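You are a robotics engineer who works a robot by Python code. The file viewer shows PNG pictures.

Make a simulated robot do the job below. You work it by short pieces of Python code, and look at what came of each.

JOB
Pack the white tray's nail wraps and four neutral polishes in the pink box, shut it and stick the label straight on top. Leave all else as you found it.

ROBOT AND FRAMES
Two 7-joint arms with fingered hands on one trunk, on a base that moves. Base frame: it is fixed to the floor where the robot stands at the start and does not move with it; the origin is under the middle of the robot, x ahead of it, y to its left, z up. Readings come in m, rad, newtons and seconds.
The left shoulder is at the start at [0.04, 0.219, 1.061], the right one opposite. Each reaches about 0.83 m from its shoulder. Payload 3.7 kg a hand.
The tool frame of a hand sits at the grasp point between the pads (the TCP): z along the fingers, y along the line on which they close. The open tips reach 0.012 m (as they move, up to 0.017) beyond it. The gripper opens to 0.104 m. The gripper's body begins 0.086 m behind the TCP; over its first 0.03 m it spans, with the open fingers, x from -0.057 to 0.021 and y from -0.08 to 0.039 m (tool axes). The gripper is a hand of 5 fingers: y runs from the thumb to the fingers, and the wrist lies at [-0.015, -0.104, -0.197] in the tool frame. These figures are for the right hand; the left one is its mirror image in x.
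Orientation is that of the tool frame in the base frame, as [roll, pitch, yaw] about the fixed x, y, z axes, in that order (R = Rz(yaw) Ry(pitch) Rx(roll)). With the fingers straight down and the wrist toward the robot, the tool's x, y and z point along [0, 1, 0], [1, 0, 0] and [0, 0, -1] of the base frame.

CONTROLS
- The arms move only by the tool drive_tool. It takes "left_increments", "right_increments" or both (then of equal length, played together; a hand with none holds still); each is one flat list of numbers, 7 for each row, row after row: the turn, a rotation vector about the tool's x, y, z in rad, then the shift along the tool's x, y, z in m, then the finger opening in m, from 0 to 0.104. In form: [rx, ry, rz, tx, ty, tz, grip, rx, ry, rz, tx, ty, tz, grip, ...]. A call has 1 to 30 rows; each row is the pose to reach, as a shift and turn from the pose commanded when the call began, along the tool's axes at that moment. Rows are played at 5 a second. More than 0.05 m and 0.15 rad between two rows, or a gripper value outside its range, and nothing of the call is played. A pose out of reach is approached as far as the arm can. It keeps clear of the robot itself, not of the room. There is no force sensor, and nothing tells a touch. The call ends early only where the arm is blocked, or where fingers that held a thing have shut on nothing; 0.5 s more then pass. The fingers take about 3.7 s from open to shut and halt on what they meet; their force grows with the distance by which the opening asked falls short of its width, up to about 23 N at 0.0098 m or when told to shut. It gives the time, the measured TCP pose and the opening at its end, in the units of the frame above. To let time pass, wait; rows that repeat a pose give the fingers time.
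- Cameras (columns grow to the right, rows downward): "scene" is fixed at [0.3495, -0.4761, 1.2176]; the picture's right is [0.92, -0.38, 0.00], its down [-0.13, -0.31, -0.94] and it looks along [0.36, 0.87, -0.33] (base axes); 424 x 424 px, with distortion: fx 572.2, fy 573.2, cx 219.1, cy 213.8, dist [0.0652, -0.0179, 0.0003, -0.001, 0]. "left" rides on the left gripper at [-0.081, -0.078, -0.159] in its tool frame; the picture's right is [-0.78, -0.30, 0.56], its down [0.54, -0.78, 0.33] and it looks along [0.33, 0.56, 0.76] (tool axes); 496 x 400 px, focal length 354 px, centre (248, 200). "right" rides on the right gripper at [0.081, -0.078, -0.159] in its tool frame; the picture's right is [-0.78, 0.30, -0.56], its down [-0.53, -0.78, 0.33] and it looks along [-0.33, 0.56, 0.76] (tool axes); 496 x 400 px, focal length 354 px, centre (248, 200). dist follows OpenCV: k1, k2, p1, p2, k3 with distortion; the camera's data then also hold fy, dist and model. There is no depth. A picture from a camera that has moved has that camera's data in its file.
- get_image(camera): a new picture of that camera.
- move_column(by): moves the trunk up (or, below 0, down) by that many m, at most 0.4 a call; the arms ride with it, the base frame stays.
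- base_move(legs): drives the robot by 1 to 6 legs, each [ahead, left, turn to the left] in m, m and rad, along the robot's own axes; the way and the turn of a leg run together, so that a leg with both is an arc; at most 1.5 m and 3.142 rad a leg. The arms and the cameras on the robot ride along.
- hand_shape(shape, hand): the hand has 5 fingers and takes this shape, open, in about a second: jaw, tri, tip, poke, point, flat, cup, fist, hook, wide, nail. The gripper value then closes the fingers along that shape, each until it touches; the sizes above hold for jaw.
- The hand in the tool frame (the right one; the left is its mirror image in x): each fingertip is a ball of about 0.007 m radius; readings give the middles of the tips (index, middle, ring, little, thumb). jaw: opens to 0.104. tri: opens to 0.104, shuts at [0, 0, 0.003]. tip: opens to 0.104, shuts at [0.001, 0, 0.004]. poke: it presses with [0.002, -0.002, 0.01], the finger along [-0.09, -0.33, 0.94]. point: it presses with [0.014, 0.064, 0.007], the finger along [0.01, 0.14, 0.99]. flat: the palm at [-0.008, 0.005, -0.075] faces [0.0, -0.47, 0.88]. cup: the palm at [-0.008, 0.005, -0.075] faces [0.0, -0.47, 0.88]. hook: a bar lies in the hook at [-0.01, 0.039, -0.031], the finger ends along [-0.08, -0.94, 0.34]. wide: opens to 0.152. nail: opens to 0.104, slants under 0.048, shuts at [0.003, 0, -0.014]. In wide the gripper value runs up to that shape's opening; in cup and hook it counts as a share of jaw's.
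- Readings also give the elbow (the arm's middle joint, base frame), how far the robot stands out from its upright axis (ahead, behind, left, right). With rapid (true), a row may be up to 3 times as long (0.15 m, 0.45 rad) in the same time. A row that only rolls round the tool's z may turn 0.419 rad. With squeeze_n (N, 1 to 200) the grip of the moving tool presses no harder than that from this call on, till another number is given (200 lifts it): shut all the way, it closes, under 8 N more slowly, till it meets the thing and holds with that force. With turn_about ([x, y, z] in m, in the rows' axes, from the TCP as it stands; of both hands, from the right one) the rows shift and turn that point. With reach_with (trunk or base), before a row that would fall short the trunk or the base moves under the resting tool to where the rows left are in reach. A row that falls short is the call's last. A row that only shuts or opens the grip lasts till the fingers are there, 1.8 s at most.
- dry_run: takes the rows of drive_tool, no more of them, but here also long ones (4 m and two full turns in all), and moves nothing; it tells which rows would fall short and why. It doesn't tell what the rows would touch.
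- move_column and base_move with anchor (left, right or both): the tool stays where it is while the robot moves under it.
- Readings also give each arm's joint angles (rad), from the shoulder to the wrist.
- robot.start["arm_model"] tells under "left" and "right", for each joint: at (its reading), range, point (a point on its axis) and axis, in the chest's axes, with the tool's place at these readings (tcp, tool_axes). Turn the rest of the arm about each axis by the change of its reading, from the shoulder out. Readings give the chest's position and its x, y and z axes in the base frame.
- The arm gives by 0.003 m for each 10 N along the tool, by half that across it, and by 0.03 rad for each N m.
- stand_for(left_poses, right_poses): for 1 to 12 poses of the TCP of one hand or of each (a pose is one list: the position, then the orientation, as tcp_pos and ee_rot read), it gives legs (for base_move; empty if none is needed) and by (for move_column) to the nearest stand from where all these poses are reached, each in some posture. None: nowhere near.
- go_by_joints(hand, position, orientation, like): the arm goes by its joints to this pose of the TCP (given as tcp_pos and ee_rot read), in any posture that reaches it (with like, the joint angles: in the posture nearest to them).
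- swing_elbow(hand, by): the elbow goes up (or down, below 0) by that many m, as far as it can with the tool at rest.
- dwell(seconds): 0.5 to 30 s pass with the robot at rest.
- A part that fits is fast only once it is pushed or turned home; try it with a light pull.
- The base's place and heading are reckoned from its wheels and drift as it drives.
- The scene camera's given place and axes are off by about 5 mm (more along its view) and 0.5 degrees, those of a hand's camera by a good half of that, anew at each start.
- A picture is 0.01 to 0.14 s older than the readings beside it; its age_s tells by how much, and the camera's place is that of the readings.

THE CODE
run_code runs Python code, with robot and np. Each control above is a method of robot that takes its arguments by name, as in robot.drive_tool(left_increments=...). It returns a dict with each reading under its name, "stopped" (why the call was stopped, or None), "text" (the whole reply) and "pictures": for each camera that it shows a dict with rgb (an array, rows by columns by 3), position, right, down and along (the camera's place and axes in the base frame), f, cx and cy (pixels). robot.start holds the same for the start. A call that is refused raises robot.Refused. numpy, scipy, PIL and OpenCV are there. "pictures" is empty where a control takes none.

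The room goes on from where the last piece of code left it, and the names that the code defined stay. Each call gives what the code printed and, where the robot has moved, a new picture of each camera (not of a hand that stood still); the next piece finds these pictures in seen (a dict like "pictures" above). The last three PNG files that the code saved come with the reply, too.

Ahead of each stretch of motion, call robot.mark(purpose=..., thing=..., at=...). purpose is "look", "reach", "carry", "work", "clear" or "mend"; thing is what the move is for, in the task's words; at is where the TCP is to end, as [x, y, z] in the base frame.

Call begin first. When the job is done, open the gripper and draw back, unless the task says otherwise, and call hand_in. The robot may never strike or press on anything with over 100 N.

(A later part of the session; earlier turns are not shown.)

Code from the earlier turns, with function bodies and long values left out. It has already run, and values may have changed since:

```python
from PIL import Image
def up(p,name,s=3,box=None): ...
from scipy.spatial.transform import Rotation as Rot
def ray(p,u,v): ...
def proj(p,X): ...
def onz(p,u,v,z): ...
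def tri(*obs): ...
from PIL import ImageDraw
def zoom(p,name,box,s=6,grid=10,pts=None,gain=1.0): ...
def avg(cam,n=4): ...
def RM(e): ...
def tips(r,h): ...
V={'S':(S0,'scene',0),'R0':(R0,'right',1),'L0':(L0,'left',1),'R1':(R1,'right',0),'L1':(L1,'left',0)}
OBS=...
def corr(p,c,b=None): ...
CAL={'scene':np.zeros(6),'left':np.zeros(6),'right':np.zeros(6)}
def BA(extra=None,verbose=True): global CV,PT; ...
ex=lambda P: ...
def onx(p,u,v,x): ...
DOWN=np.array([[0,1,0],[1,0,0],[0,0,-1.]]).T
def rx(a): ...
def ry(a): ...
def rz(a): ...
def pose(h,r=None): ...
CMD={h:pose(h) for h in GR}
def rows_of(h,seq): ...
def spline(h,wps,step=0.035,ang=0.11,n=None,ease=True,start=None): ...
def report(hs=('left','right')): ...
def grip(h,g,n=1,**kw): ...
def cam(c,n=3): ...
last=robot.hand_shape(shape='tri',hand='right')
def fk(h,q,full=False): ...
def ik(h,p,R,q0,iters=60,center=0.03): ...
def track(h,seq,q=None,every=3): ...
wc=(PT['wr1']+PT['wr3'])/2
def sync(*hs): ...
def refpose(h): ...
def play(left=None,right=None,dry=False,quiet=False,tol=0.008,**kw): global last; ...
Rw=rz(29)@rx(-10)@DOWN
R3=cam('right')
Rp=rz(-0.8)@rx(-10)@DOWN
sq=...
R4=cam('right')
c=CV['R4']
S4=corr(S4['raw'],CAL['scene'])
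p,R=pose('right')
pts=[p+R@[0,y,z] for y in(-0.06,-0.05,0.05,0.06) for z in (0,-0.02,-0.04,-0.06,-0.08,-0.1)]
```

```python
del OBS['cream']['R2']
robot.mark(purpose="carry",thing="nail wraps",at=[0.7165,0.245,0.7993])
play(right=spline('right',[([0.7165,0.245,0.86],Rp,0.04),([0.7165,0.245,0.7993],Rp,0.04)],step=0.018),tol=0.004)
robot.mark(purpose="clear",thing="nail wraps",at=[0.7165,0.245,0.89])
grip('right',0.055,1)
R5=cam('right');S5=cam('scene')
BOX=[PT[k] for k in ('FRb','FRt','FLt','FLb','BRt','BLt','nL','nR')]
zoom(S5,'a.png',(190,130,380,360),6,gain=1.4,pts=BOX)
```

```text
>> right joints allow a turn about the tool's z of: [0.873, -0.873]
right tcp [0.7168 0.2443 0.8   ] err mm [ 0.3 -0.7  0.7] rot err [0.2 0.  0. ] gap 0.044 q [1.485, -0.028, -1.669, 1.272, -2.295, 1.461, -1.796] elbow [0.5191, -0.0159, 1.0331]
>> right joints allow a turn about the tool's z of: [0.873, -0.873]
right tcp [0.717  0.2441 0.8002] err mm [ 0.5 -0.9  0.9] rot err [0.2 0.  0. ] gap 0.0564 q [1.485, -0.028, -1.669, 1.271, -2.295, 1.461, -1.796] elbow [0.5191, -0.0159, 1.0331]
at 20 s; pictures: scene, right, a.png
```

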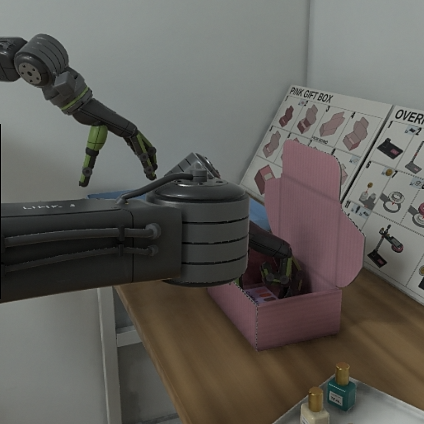

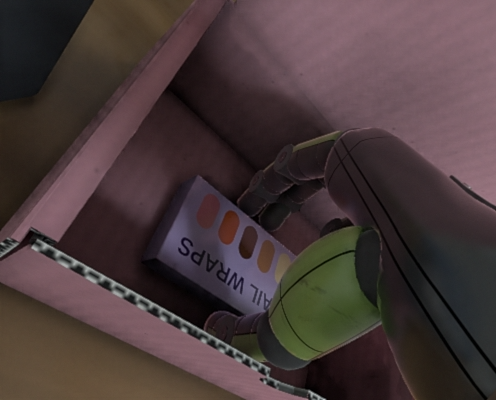

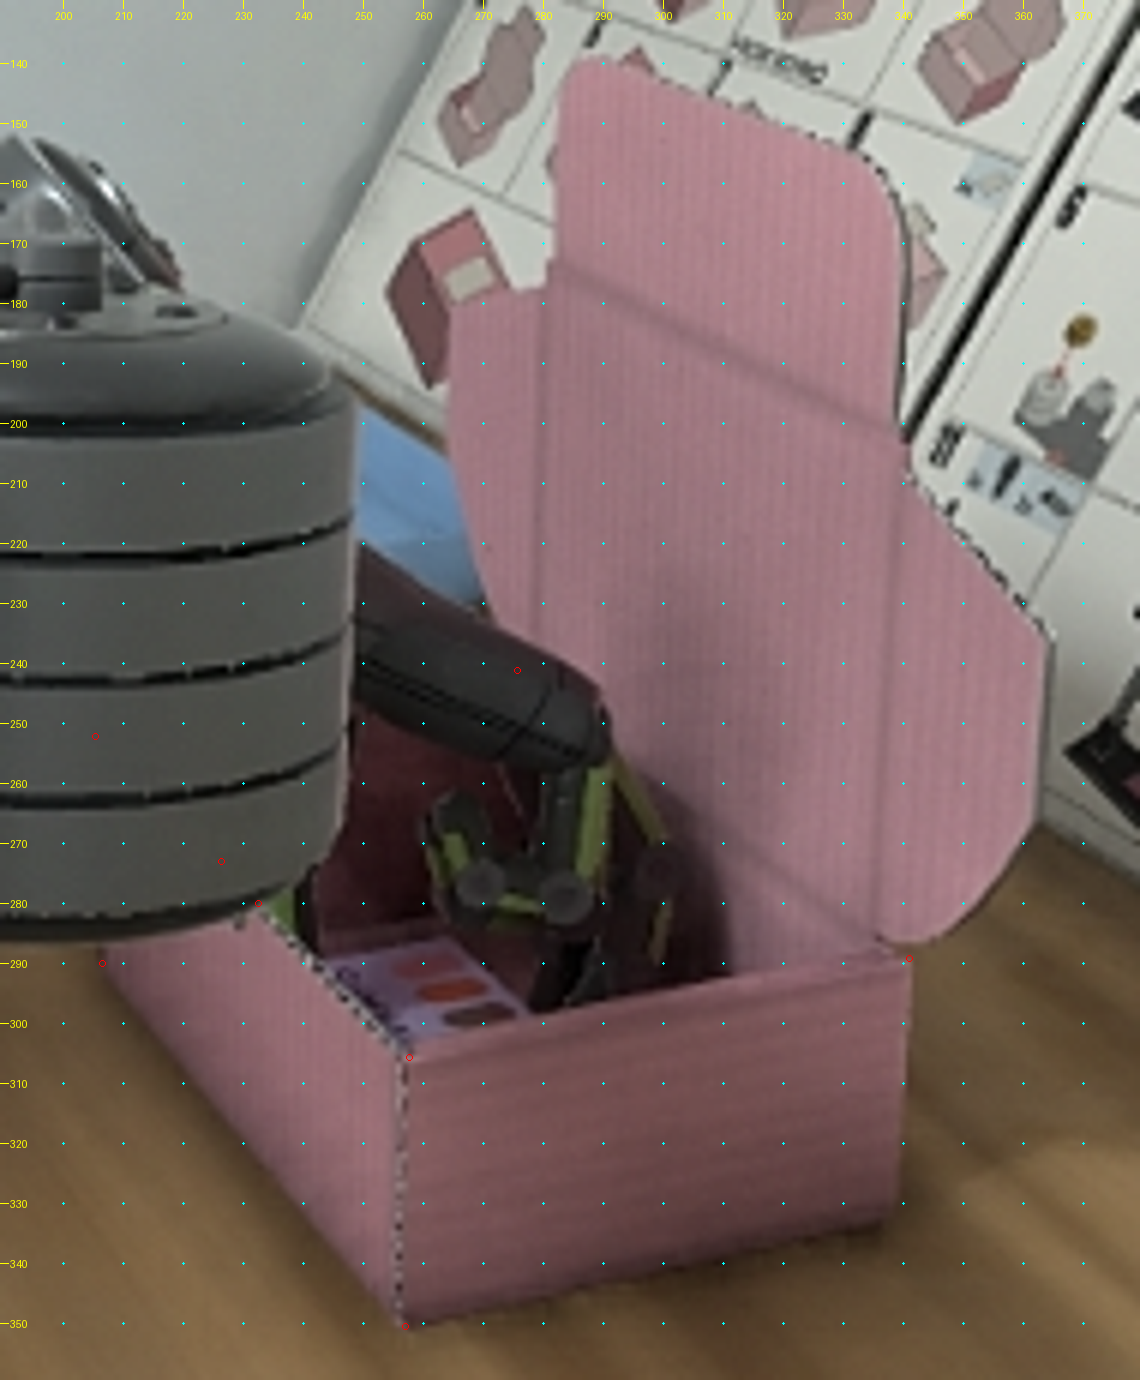

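```python
BA(ex,verbose=False)
def lines(p,name,box,segs,s=6,gain=1.3,grid=10):
    zoom(p,name,box,s,grid=grid,gain=gain); im=Image.open(name); d=ImageDraw.Draw(im)
    for sg in segs:
        uv=(proj(p,np.array(sg))-box[:2]+.5)*s; d.line([tuple(x) for x in uv],fill=(0,255,0),width=1)
    im.save(name)
def cub(c,yaw,a,b,z0,z1):
    q=[np.array([c[0],c[1],0])+rz(yaw)@[i*a/2,j*b/2,0] for i,j in((1,1),(1,-1),(-1,-1),(-1,1),(1,1))]
    return [[x+[0,0,z] for x in q] for z in(z0,z1)]+[[x+[0,0,z0],x+[0,0,z1]] for x in q[:4]]
def circ(c,r,z): return [[[c[0]+r*np.cos(t),c[1]+r*np.sin(t),z] for t in np.linspace(0,2*np.pi,25)]]
def bottle(c,yaw,zb=0.7867): return cub(c,yaw,0.023,0.028,zb,zb+0.029)+circ(c,0.0085,zb+0.051)
YW=dict(teal=25,cream=-3,red=18,brown=22,tan=-62,grey=-50)
BOT={n:PT[n] for n in YW if n in PT}; BOT['grey']=onz(CV['R0'],344,104,0.8375)
print(BOT)
sg=sum([bottle(BOT[n],YW[n]) for n in YW],[])
lines(CV['R3'],'a.png',(0,0,400,400),sg,3.4,grid=20)
lines(CV['R2'],'b.png',(0,280,290,400),sg,5)
lines(CV['R0'],'c.png',(205,35,355,165),sg,8)
```

```text
cost 24.4081323464343 {'scene': array([-0.0022, -0.0007,  0.0082,  0.009 , -0.0017,  0.0039]), 'left': array([-0.0003, -0.0008,  0.0011, -0.004 ,  0.002 , -0.0034]), 'right': array([ 0.0005,  0.0023, -0.0006, -0.0008, -0.0007,  0.0017])} base [-0.0025 -0.0006  0.0015]
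{'teal': array([0.6958, 0.0048, 0.8379]), 'cream': array([ 0.6428, -0.0231,  0.8376]), 'red': array([ 0.6449, -0.0878,  0.8355]), 'brown': array([ 0.6499, -0.1323,  0.835 ]), 'tan': array([ 0.7113, -0.1864,  0.8366]), 'grey': array([ 0.7596, -0.1786,  0.8375])}
at 20 s; pictures: a.png, b.png, c.png
```

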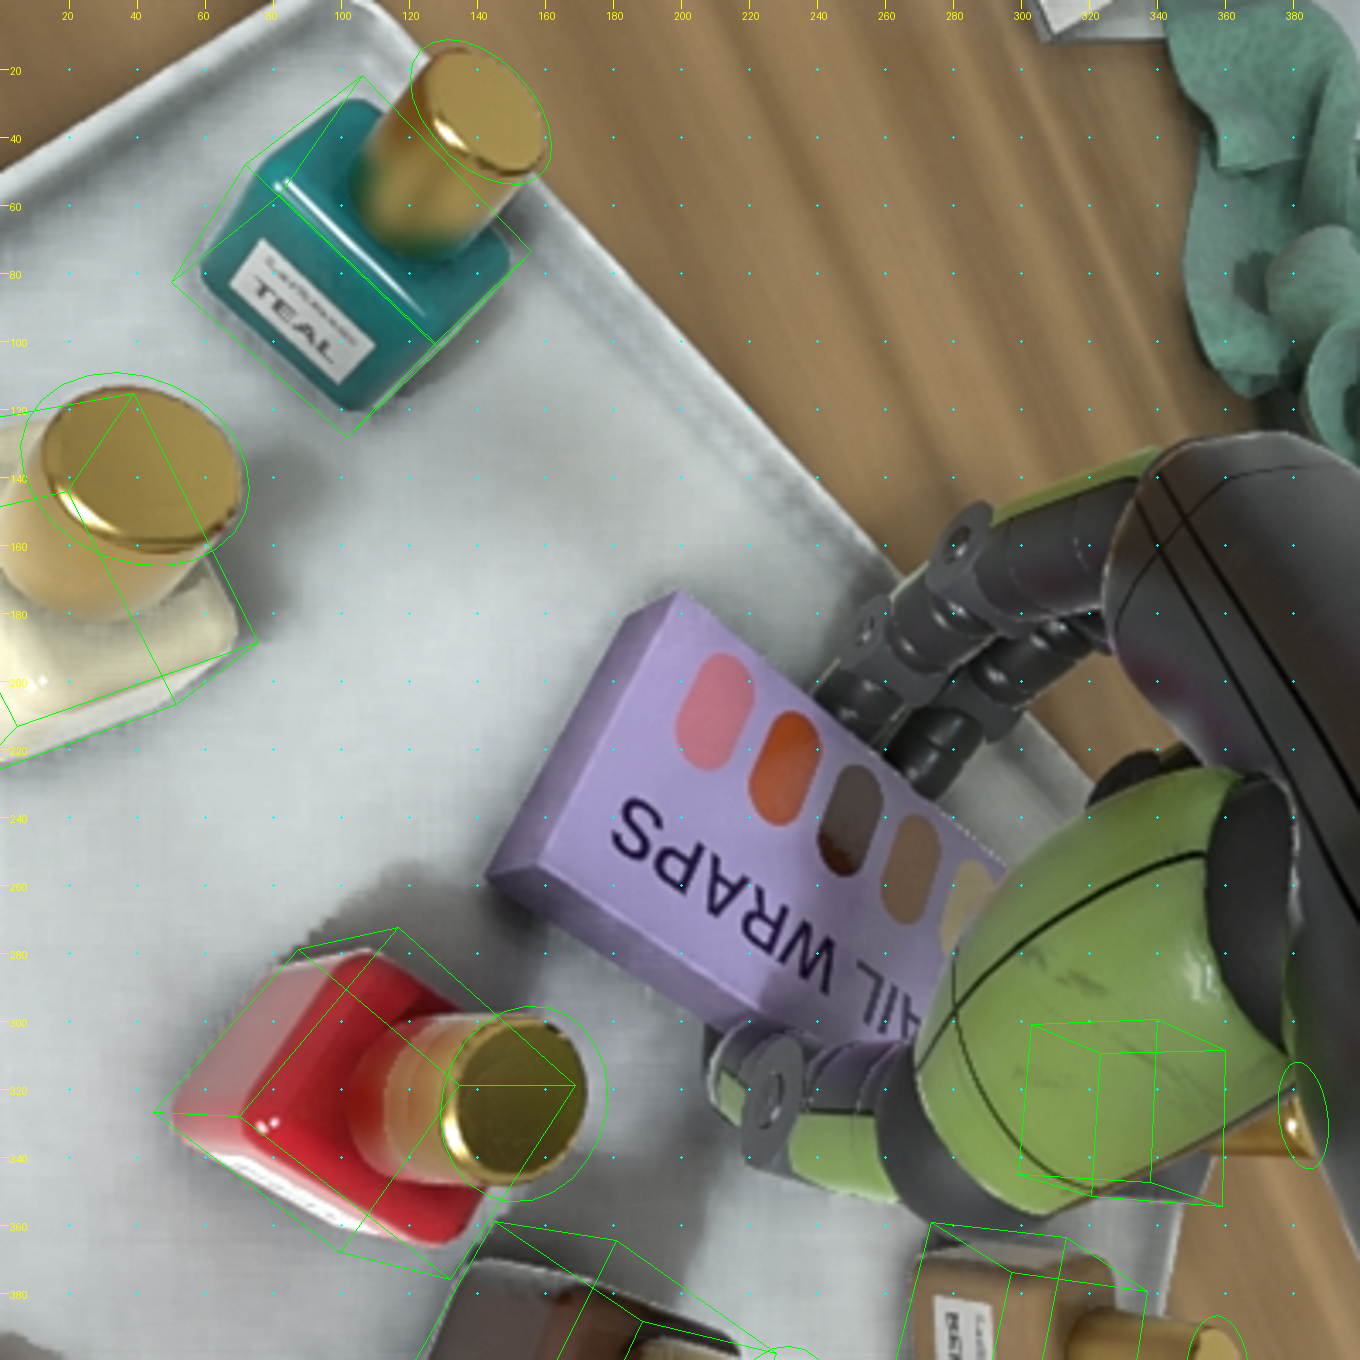

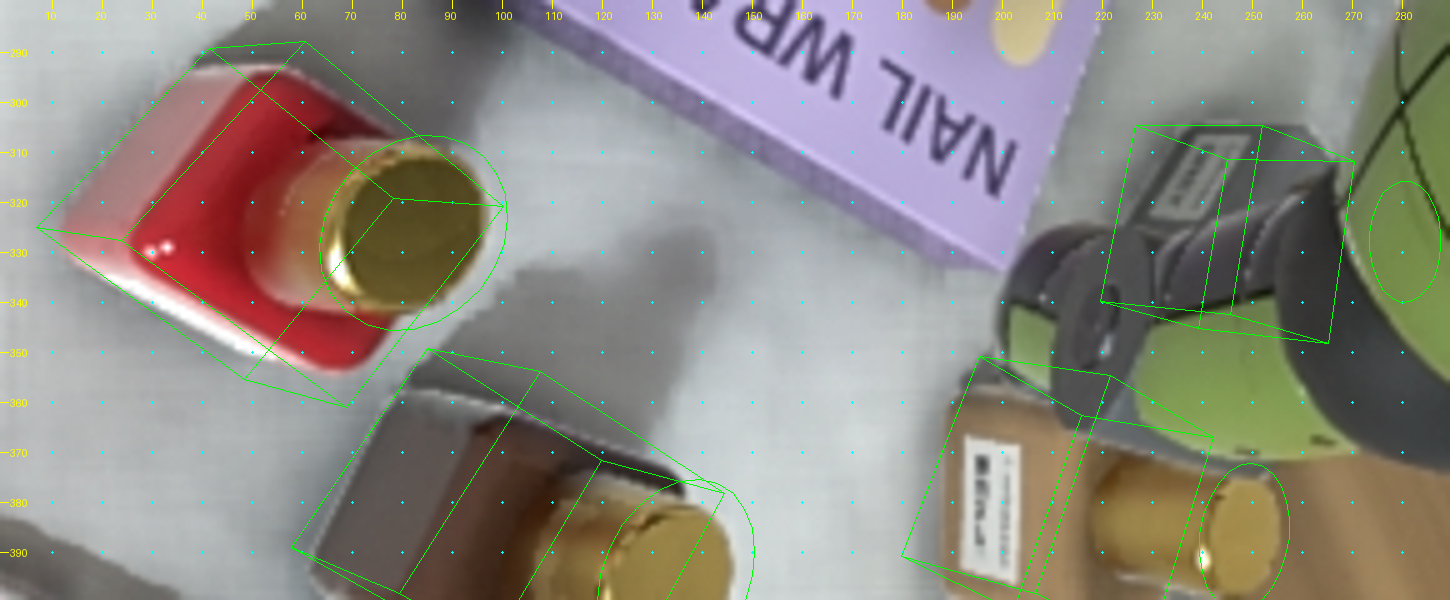

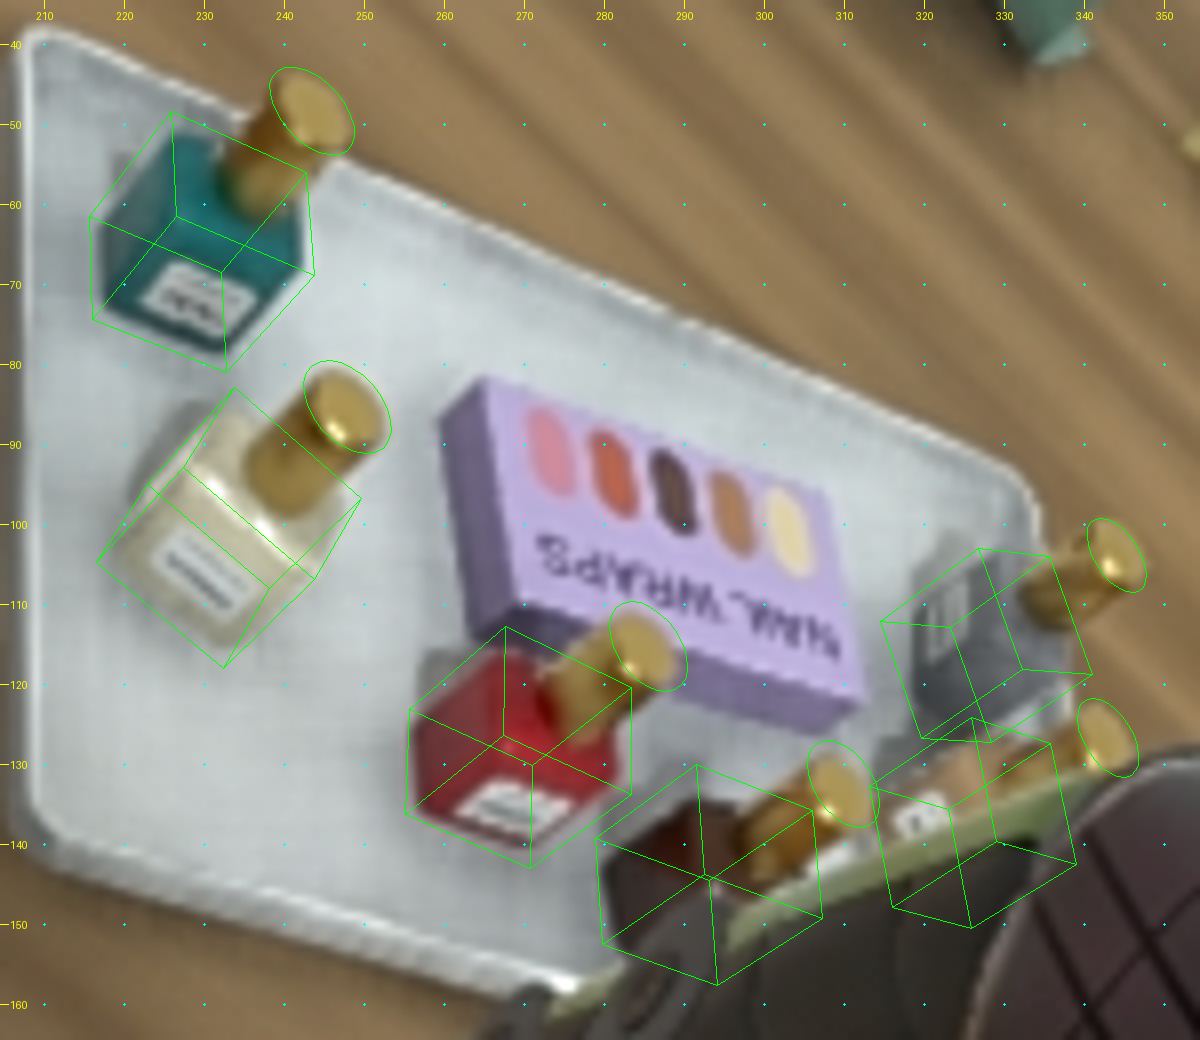

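```python
def bottle(c,yaw,zb=0.7867): return cub(c,yaw,0.021,0.026,zb,zb+0.029)+circ(c,0.0075,zb+0.0505)
YW.update(brown=28,tan=-42,grey=-72)
def HR(yaw,pitch=0,lean=0): return rz(yaw)@ry(-pitch)@rx(lean)@DOWN
def tcp_at(c,R,z): return np.array([c[0],c[1],z])-R@[0,0.001,0.0035]
Rg=HR(12,12); pg=tcp_at(BOT['cream'],Rg,0.829)
sq=spline('right',[([0.7165,0.245,0.868],Rp,0.055),([0.70,0.17,0.893],HR(3,3,-7),0.05),(pg+[0.003,0.015,0.045],Rg,0.036),(pg,Rg,0.036)],step=0.035)
track('right',sq,every=4)
for p,R,g in sq: print(p,round(g,3))
play(right=sq,dry=True)
```

```text
0 [ 1.55 -0.04 -1.71  1.27 -2.22  1.45 -1.79] 0.0 elbow [ 0.52 -0.01  1.05] wrist [0.61 0.27 1.01]
4 [ 1.77  0.11 -1.77  1.48 -2.05  1.41 -1.76] 0.0 elbow [ 0.51 -0.05  1.12] wrist [0.6  0.22 1.08]
8 [ 1.81  0.82 -1.83  2.13 -2.28  1.17 -1.8 ] 0.0 elbow [ 0.43 -0.26  1.11] wrist [0.53 0.01 1.07]
12 [ 1.61  1.11 -1.77  2.22 -2.45  0.98 -1.93] 0.0 elbow [ 0.36 -0.32  1.06] wrist [ 0.5  -0.06  1.02]
13 [ 1.54  1.12 -1.75  2.21 -2.51  0.97 -1.93] 0.0 elbow [ 0.36 -0.32  1.05] wrist [ 0.5  -0.07  1.  ]
[0.7165 0.245  0.8175] 0.055
[0.7165 0.245  0.8373] 0.055
[0.7165 0.245  0.8577] 0.055
[0.7159 0.2423 0.8734] 0.054
[0.7095 0.2118 0.8868] 0.052
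[0.6995 0.168  0.893 ] 0.05
[0.6873 0.1256 0.8923] 0.047
[0.6724 0.0801 0.8902] 0.044
[0.659  0.04   0.8868] 0.041
[0.6496 0.011  0.8826] 0.038
[ 0.6447 -0.0061  0.8781] 0.036
[ 0.6427 -0.015   0.8676] 0.036
[ 0.6416 -0.0202  0.8491] 0.036
[ 0.6412 -0.0235  0.8322] 0.036
14 rows: every row is in reach
right fingertips at the last pose, as now bent (base frame): [[0.674, -0.008, 0.836], [0.677, -0.025, 0.836], [0.628, -0.053, 0.887], [0.627, -0.064, 0.893], [0.607, -0.032, 0.822]]
at 20 s; pictures: scene
```

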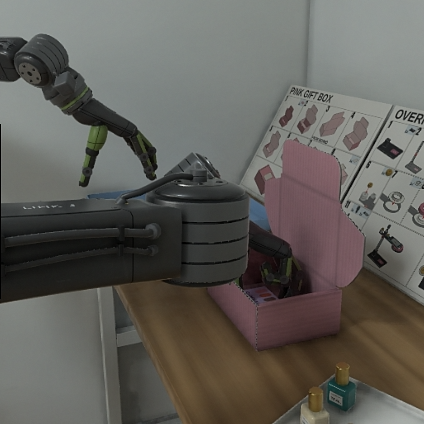

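```python
sq=spline('right',[([0.7165,0.245,0.868],Rp,0.055),([0.70,0.17,0.893],HR(3,3,-7),0.05),(pg+[0.001,0.006,0.04],Rg,0.036),(pg,Rg,0.036)],step=0.03)
robot.mark(purpose="reach",thing="cream neutral polish",at=list(map(float,pg)))
play(right=sq,tol=0.005)
R6=cam('right')
lines(R6,'a.png',(150,140,400,400),bottle(BOT['cream'],-3)+bottle(BOT['red'],18),5)
```

```text
>> right joints allow a turn about the tool's z of: [5.585, -0.524]
right tcp [ 0.6405 -0.024   0.834 ] err mm [-0.7 -0.5  1.8] rot err [ 0.   0.1 -0. ] gap 0.0357 q [1.388, 1.126, -1.58, 2.211, -2.506, 1.004, -1.986] elbow [0.3508, -0.3174, 1.0363]
at 24 s; pictures: scene, right, a.png
```

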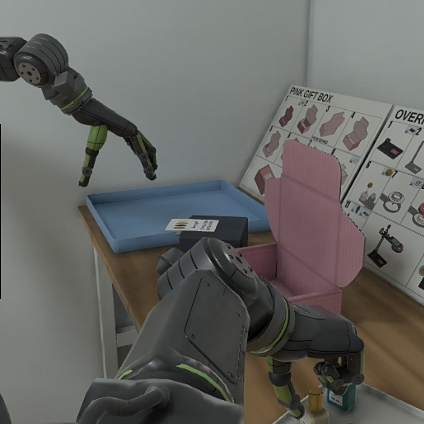

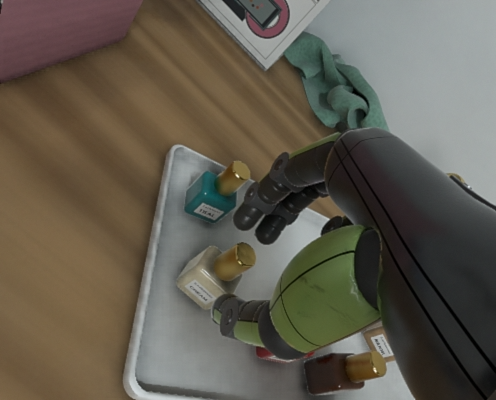

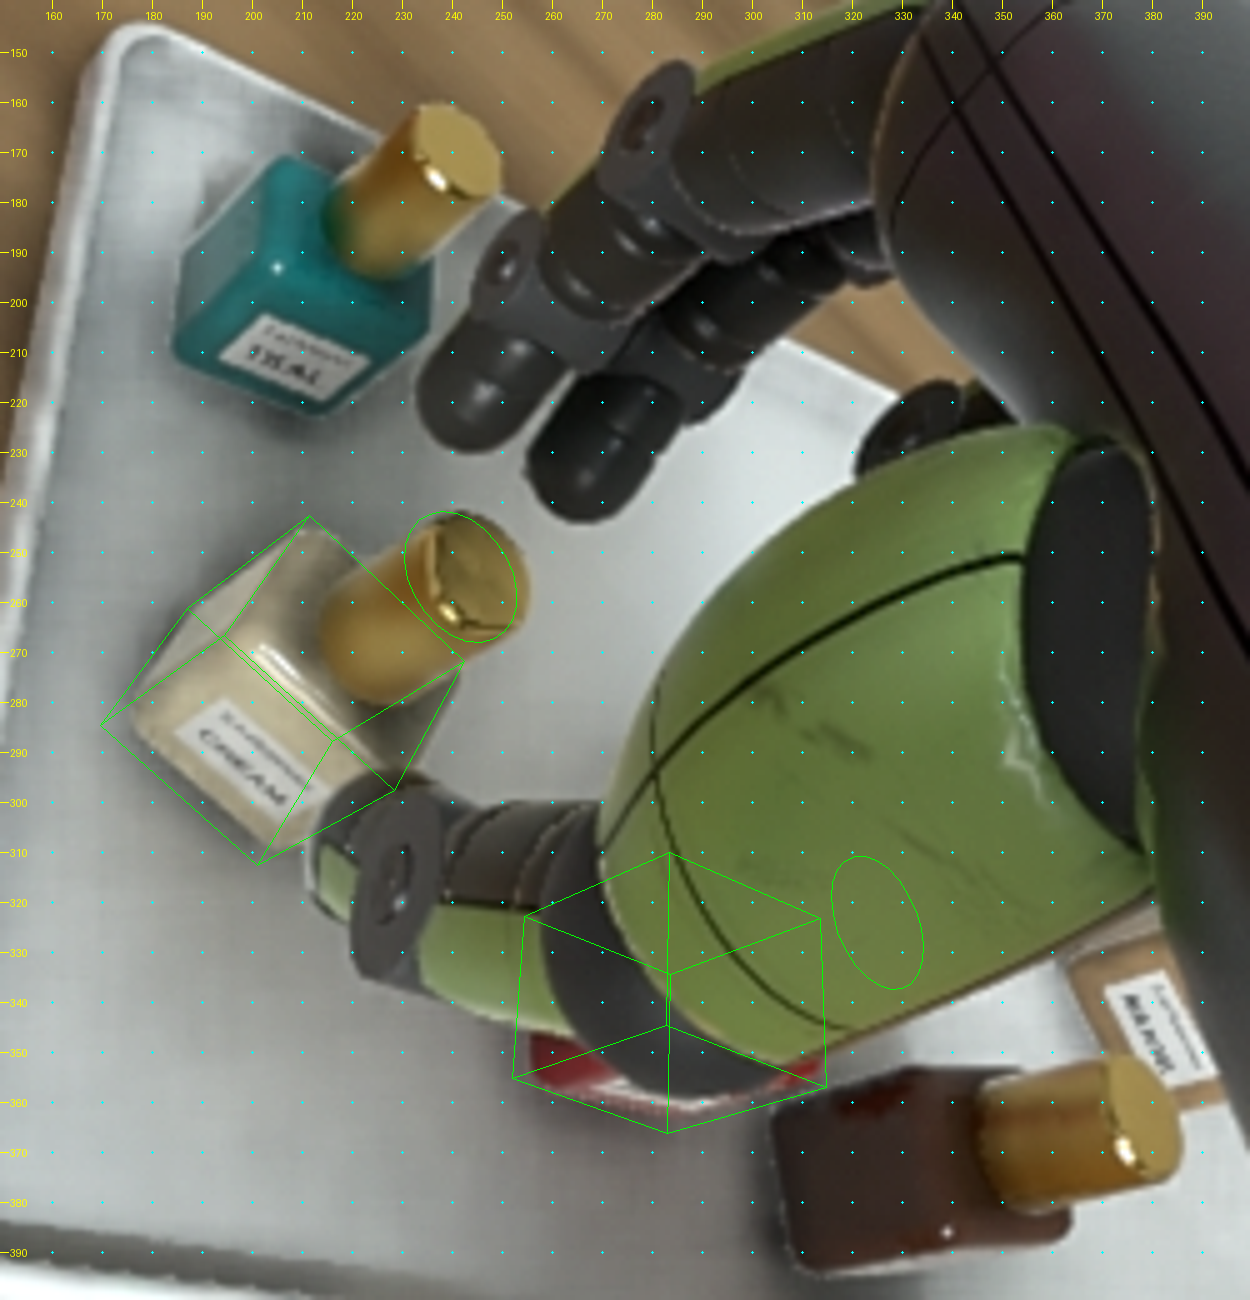

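```python
V['R6']=(R6['raw'],'right',0); OBS['teal']['R6']=(241,169.5);OBS['cream']['R6']=(245,254.5);OBS['brown']['R6']=(378,363)
sync('right')
play(right=[(pg,Rg,0.004)]*4,squeeze_n=7)
print(last['right_fingertips'])
R7=cam('right')
lines(R7,'a.png',(150,140,400,400),bottle(BOT['cream'],-3),5)
```

```text
>> right joints allow a turn about the tool's z of: [5.585, -0.524]
right tcp [ 0.6424 -0.0241  0.8314] err mm [ 1.2 -0.6 -0.8] rot err [ 0.   0.1 -0. ] gap 0.0069 q [1.382, 1.121, -1.581, 2.206, -2.513, 1.0, -1.984] elbow [0.353, -0.3189, 1.0334]
[[0.0085, 0.0144, 0.004], [-0.0084, 0.0104, 0.0039], [-0.0261, -0.007, -0.055], [-0.0371, -0.0087, -0.062], [-0.0005, -0.0125, 0.0044]]
at 25 s; pictures: scene, right, a.png
```

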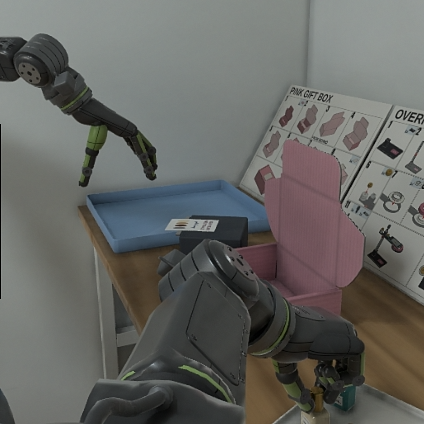

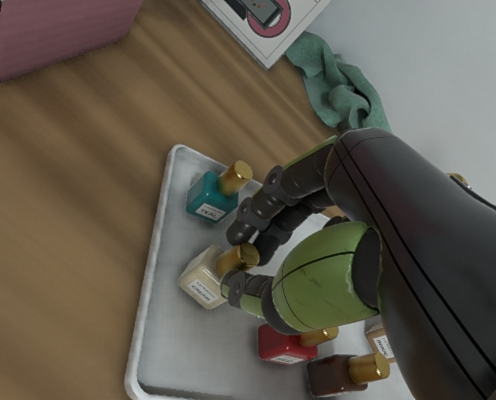

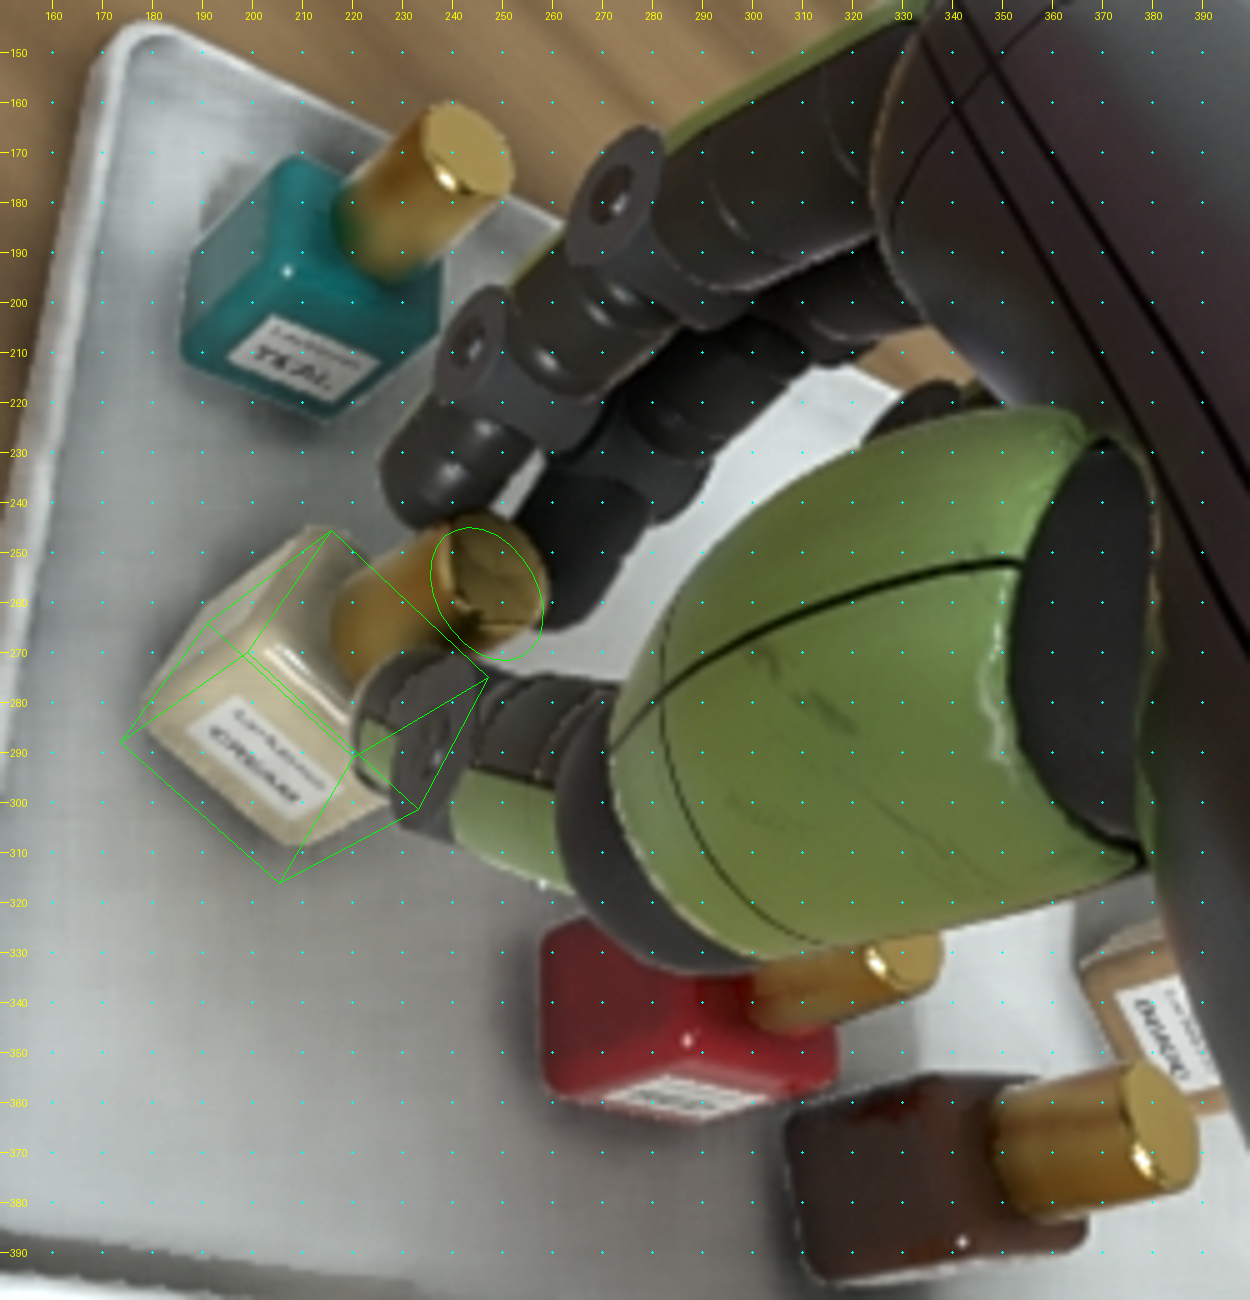

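```python
def blend(h,k=0.5):
    p,R=pose(h); p0,R0_=CMD[h]; CMD[h]=(p0+k*(p-p0),Rot.from_rotvec(k*Rot.from_matrix(R@R0_.T).as_rotvec()).as_matrix()@R0_)
blend('right')
Rq=HR(15,12); pq=tcp_at([0.734,0.3065],Rq,0.829)
robot.mark(purpose="carry",thing="cream neutral polish",at=list(map(float,pq)))
sq=spline('right',[(pg+[0,0.003,0.045],Rg,0.004),([0.675,0.10,0.922],Rg,0.004),([0.712,0.255,0.915],Rq,0.004),(pq+[-0.004,0,0.032],Rq,0.004)],step=0.03)
play(right=sq)
R8=cam('right');S8=cam('scene')
p,R=pose('right')
lines(R8,'a.png',(60,100,400,400),bottle(p+R@[0,0.001,0.0035],0,0.7867+0.032)+cub([0.717,0.245],-0.5,0.05,0.09,0.7865,0.8005),4,gain=1.8)
zoom(S8,'b.png',(190,130,380,360),6,gain=1.4,pts=BOX)
print(last['right_fingertips'])
```

```text
>> right joints allow a turn about the tool's z of: [1.047, -0.698]
right tcp [0.729  0.3051 0.863 ] err mm [ 0.6 -1.  -1.2] rot err [-0.2  0.2 -0.1] gap 0.0085 q [1.515, 0.028, -1.59, 1.4, -2.429, 1.211, -1.861] elbow [0.5164, -0.0292, 1.0479]
[[0.0085, 0.0144, 0.004], [-0.0092, 0.0088, 0.0028], [-0.0254, -0.0053, -0.0647], [-0.0368, -0.0056, -0.0714], [-0.0008, -0.0105, 0.0032]]
at 29 s; pictures: scene, right, a.png, b.png
```

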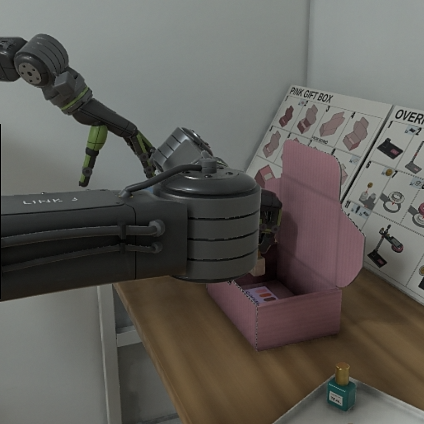

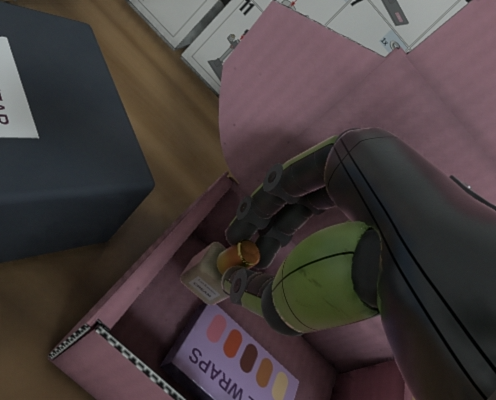

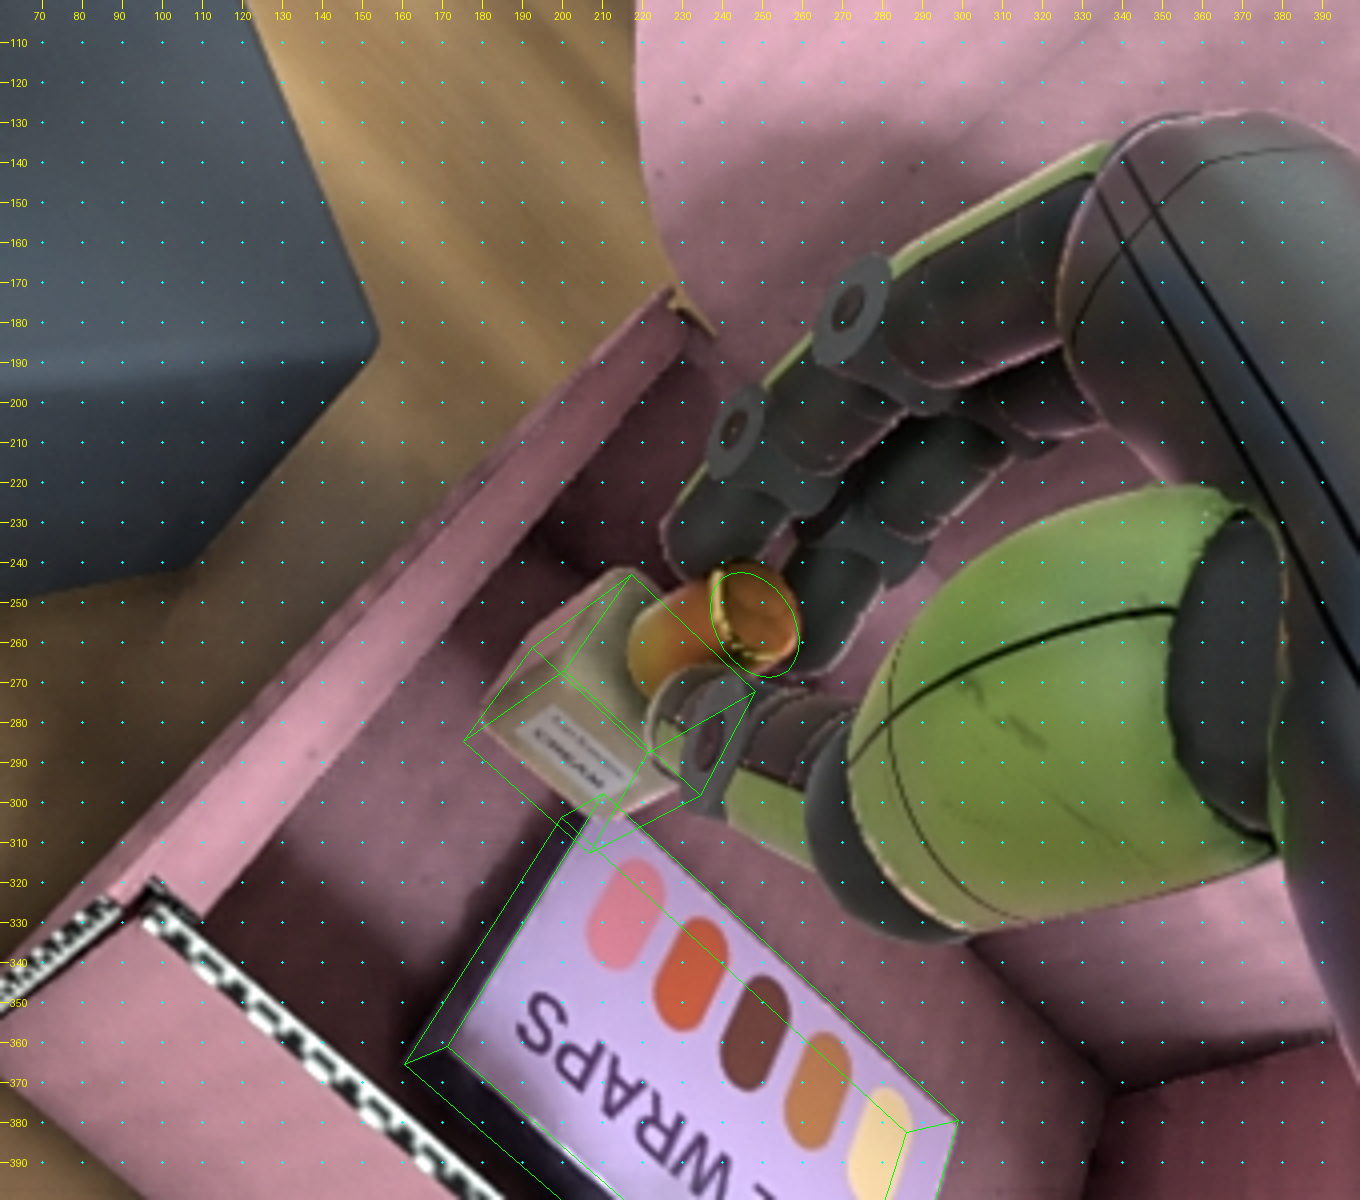

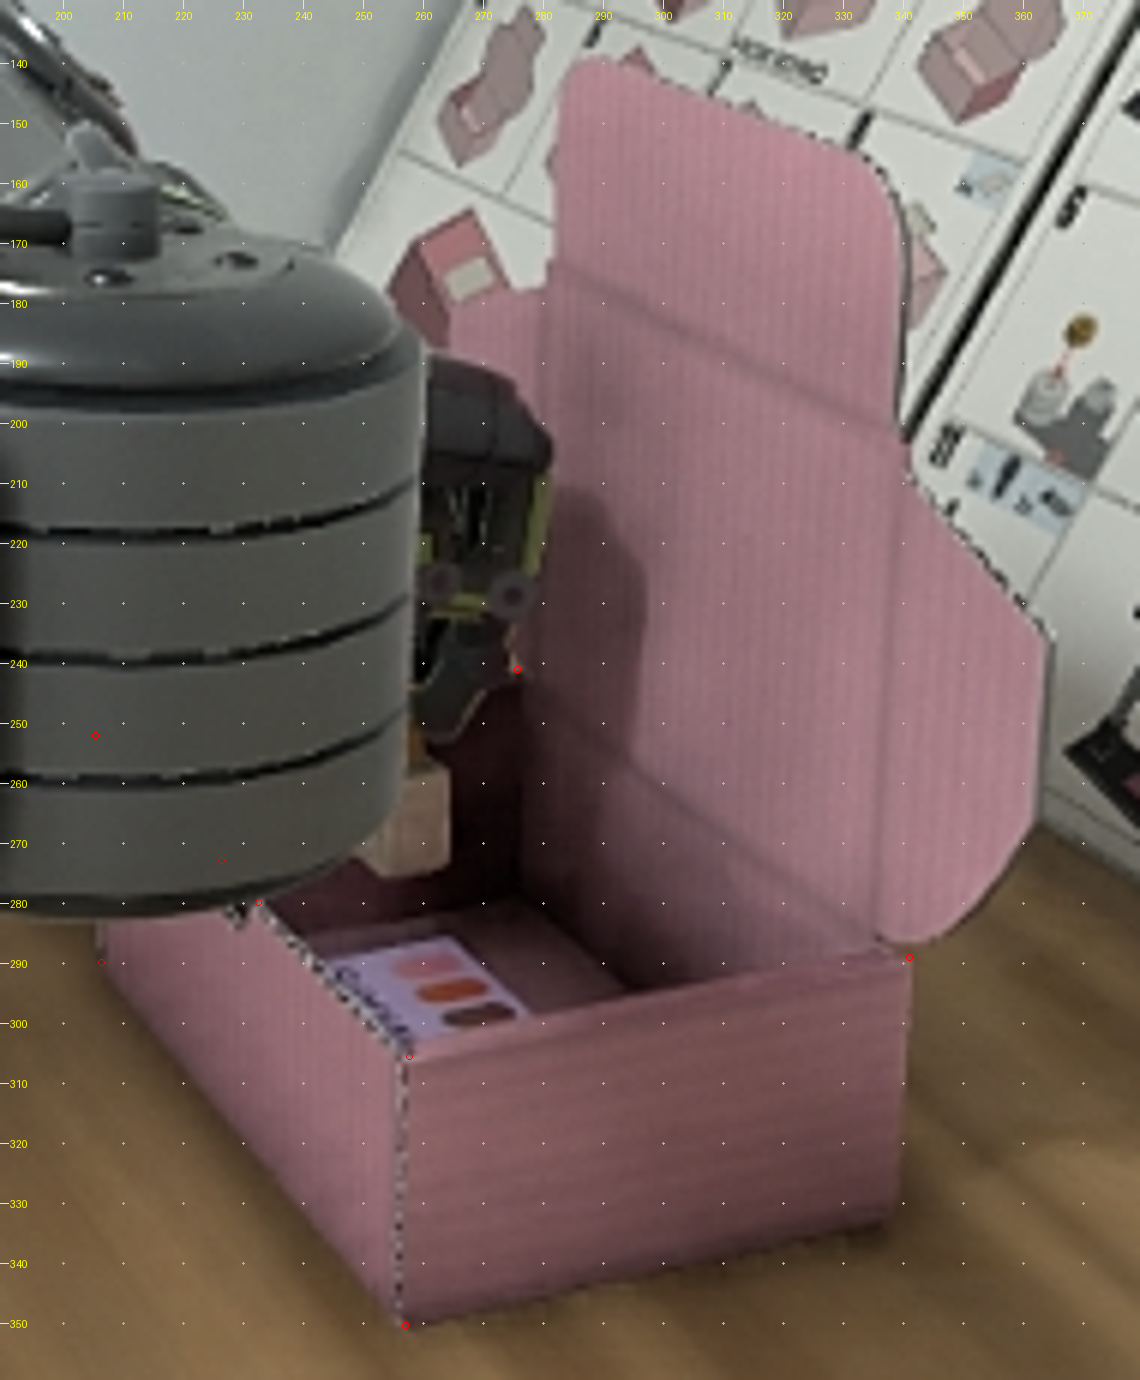

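```python
pq=pq+[0.001,0,0]
play(right=spline('right',[(pq,Rq,0.004)],step=0.012),tol=0.004)
robot.mark(purpose="clear",thing="cream neutral polish",at=list(map(float,pq+[0,0,0.04])))
play(right=[(pq+[-0.001,0,0],Rq,0.021)]*3)
R9=cam('right')
lines(R9,'a.png',(60,100,400,400),bottle([0.736,0.3055],0)+cub([0.717,0.2435],-0.5,0.05,0.09,0.7865,0.8005),4,gain=1.8)
BA(ex,verbose=False); print({n:PT[n] for n in ('brown','tan','cream','teal')})
lines(CV['R6'],'b.png',(280,300,420,400),bottle(PT['brown'],28)+bottle(PT['tan'],-42),8)
```

```text
>> right joints allow a turn about the tool's z of: [1.047, -0.698]
right tcp [0.7344 0.3063 0.8325] err mm [1.  0.2 0.3] rot err [-0.2  0.2  0. ] gap 0.0085 q [1.466, 0.017, -1.628, 1.361, -2.478, 1.161, -1.838] elbow [0.5169, -0.0272, 1.0315]
>> right joints allow a turn about the tool's z of: [1.047, -0.698]
right tcp [0.733  0.3069 0.8317] err mm [ 0.6  0.8 -0.5] rot err [-0.2  0.2 -0.1] gap 0.0223 q [1.466, 0.021, -1.63, 1.37, -2.48, 1.164, -1.834] elbow [0.5172, -0.0274, 1.0274]
cost 27.633105789101613 {'scene': array([-0.0024, -0.0004,  0.0073,  0.0086, -0.0021,  0.004 ]), 'left': array([ 0.0001, -0.0003,  0.0007, -0.0048,  0.0024, -0.0035]), 'right': array([ 0.0001,  0.0035, -0.0007, -0.0003, -0.0009,  0.0019])} base [-0.0025 -0.0013  0.0017]
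{'brown': array([ 0.6485, -0.1327,  0.836 ]), 'tan': array([ 0.7102, -0.187 ,  0.8367]), 'cream': array([ 0.6421, -0.0239,  0.8374]), 'teal': array([0.6951, 0.004 , 0.8375])}
at 32 s; pictures: scene, right, a.png, b.png
```

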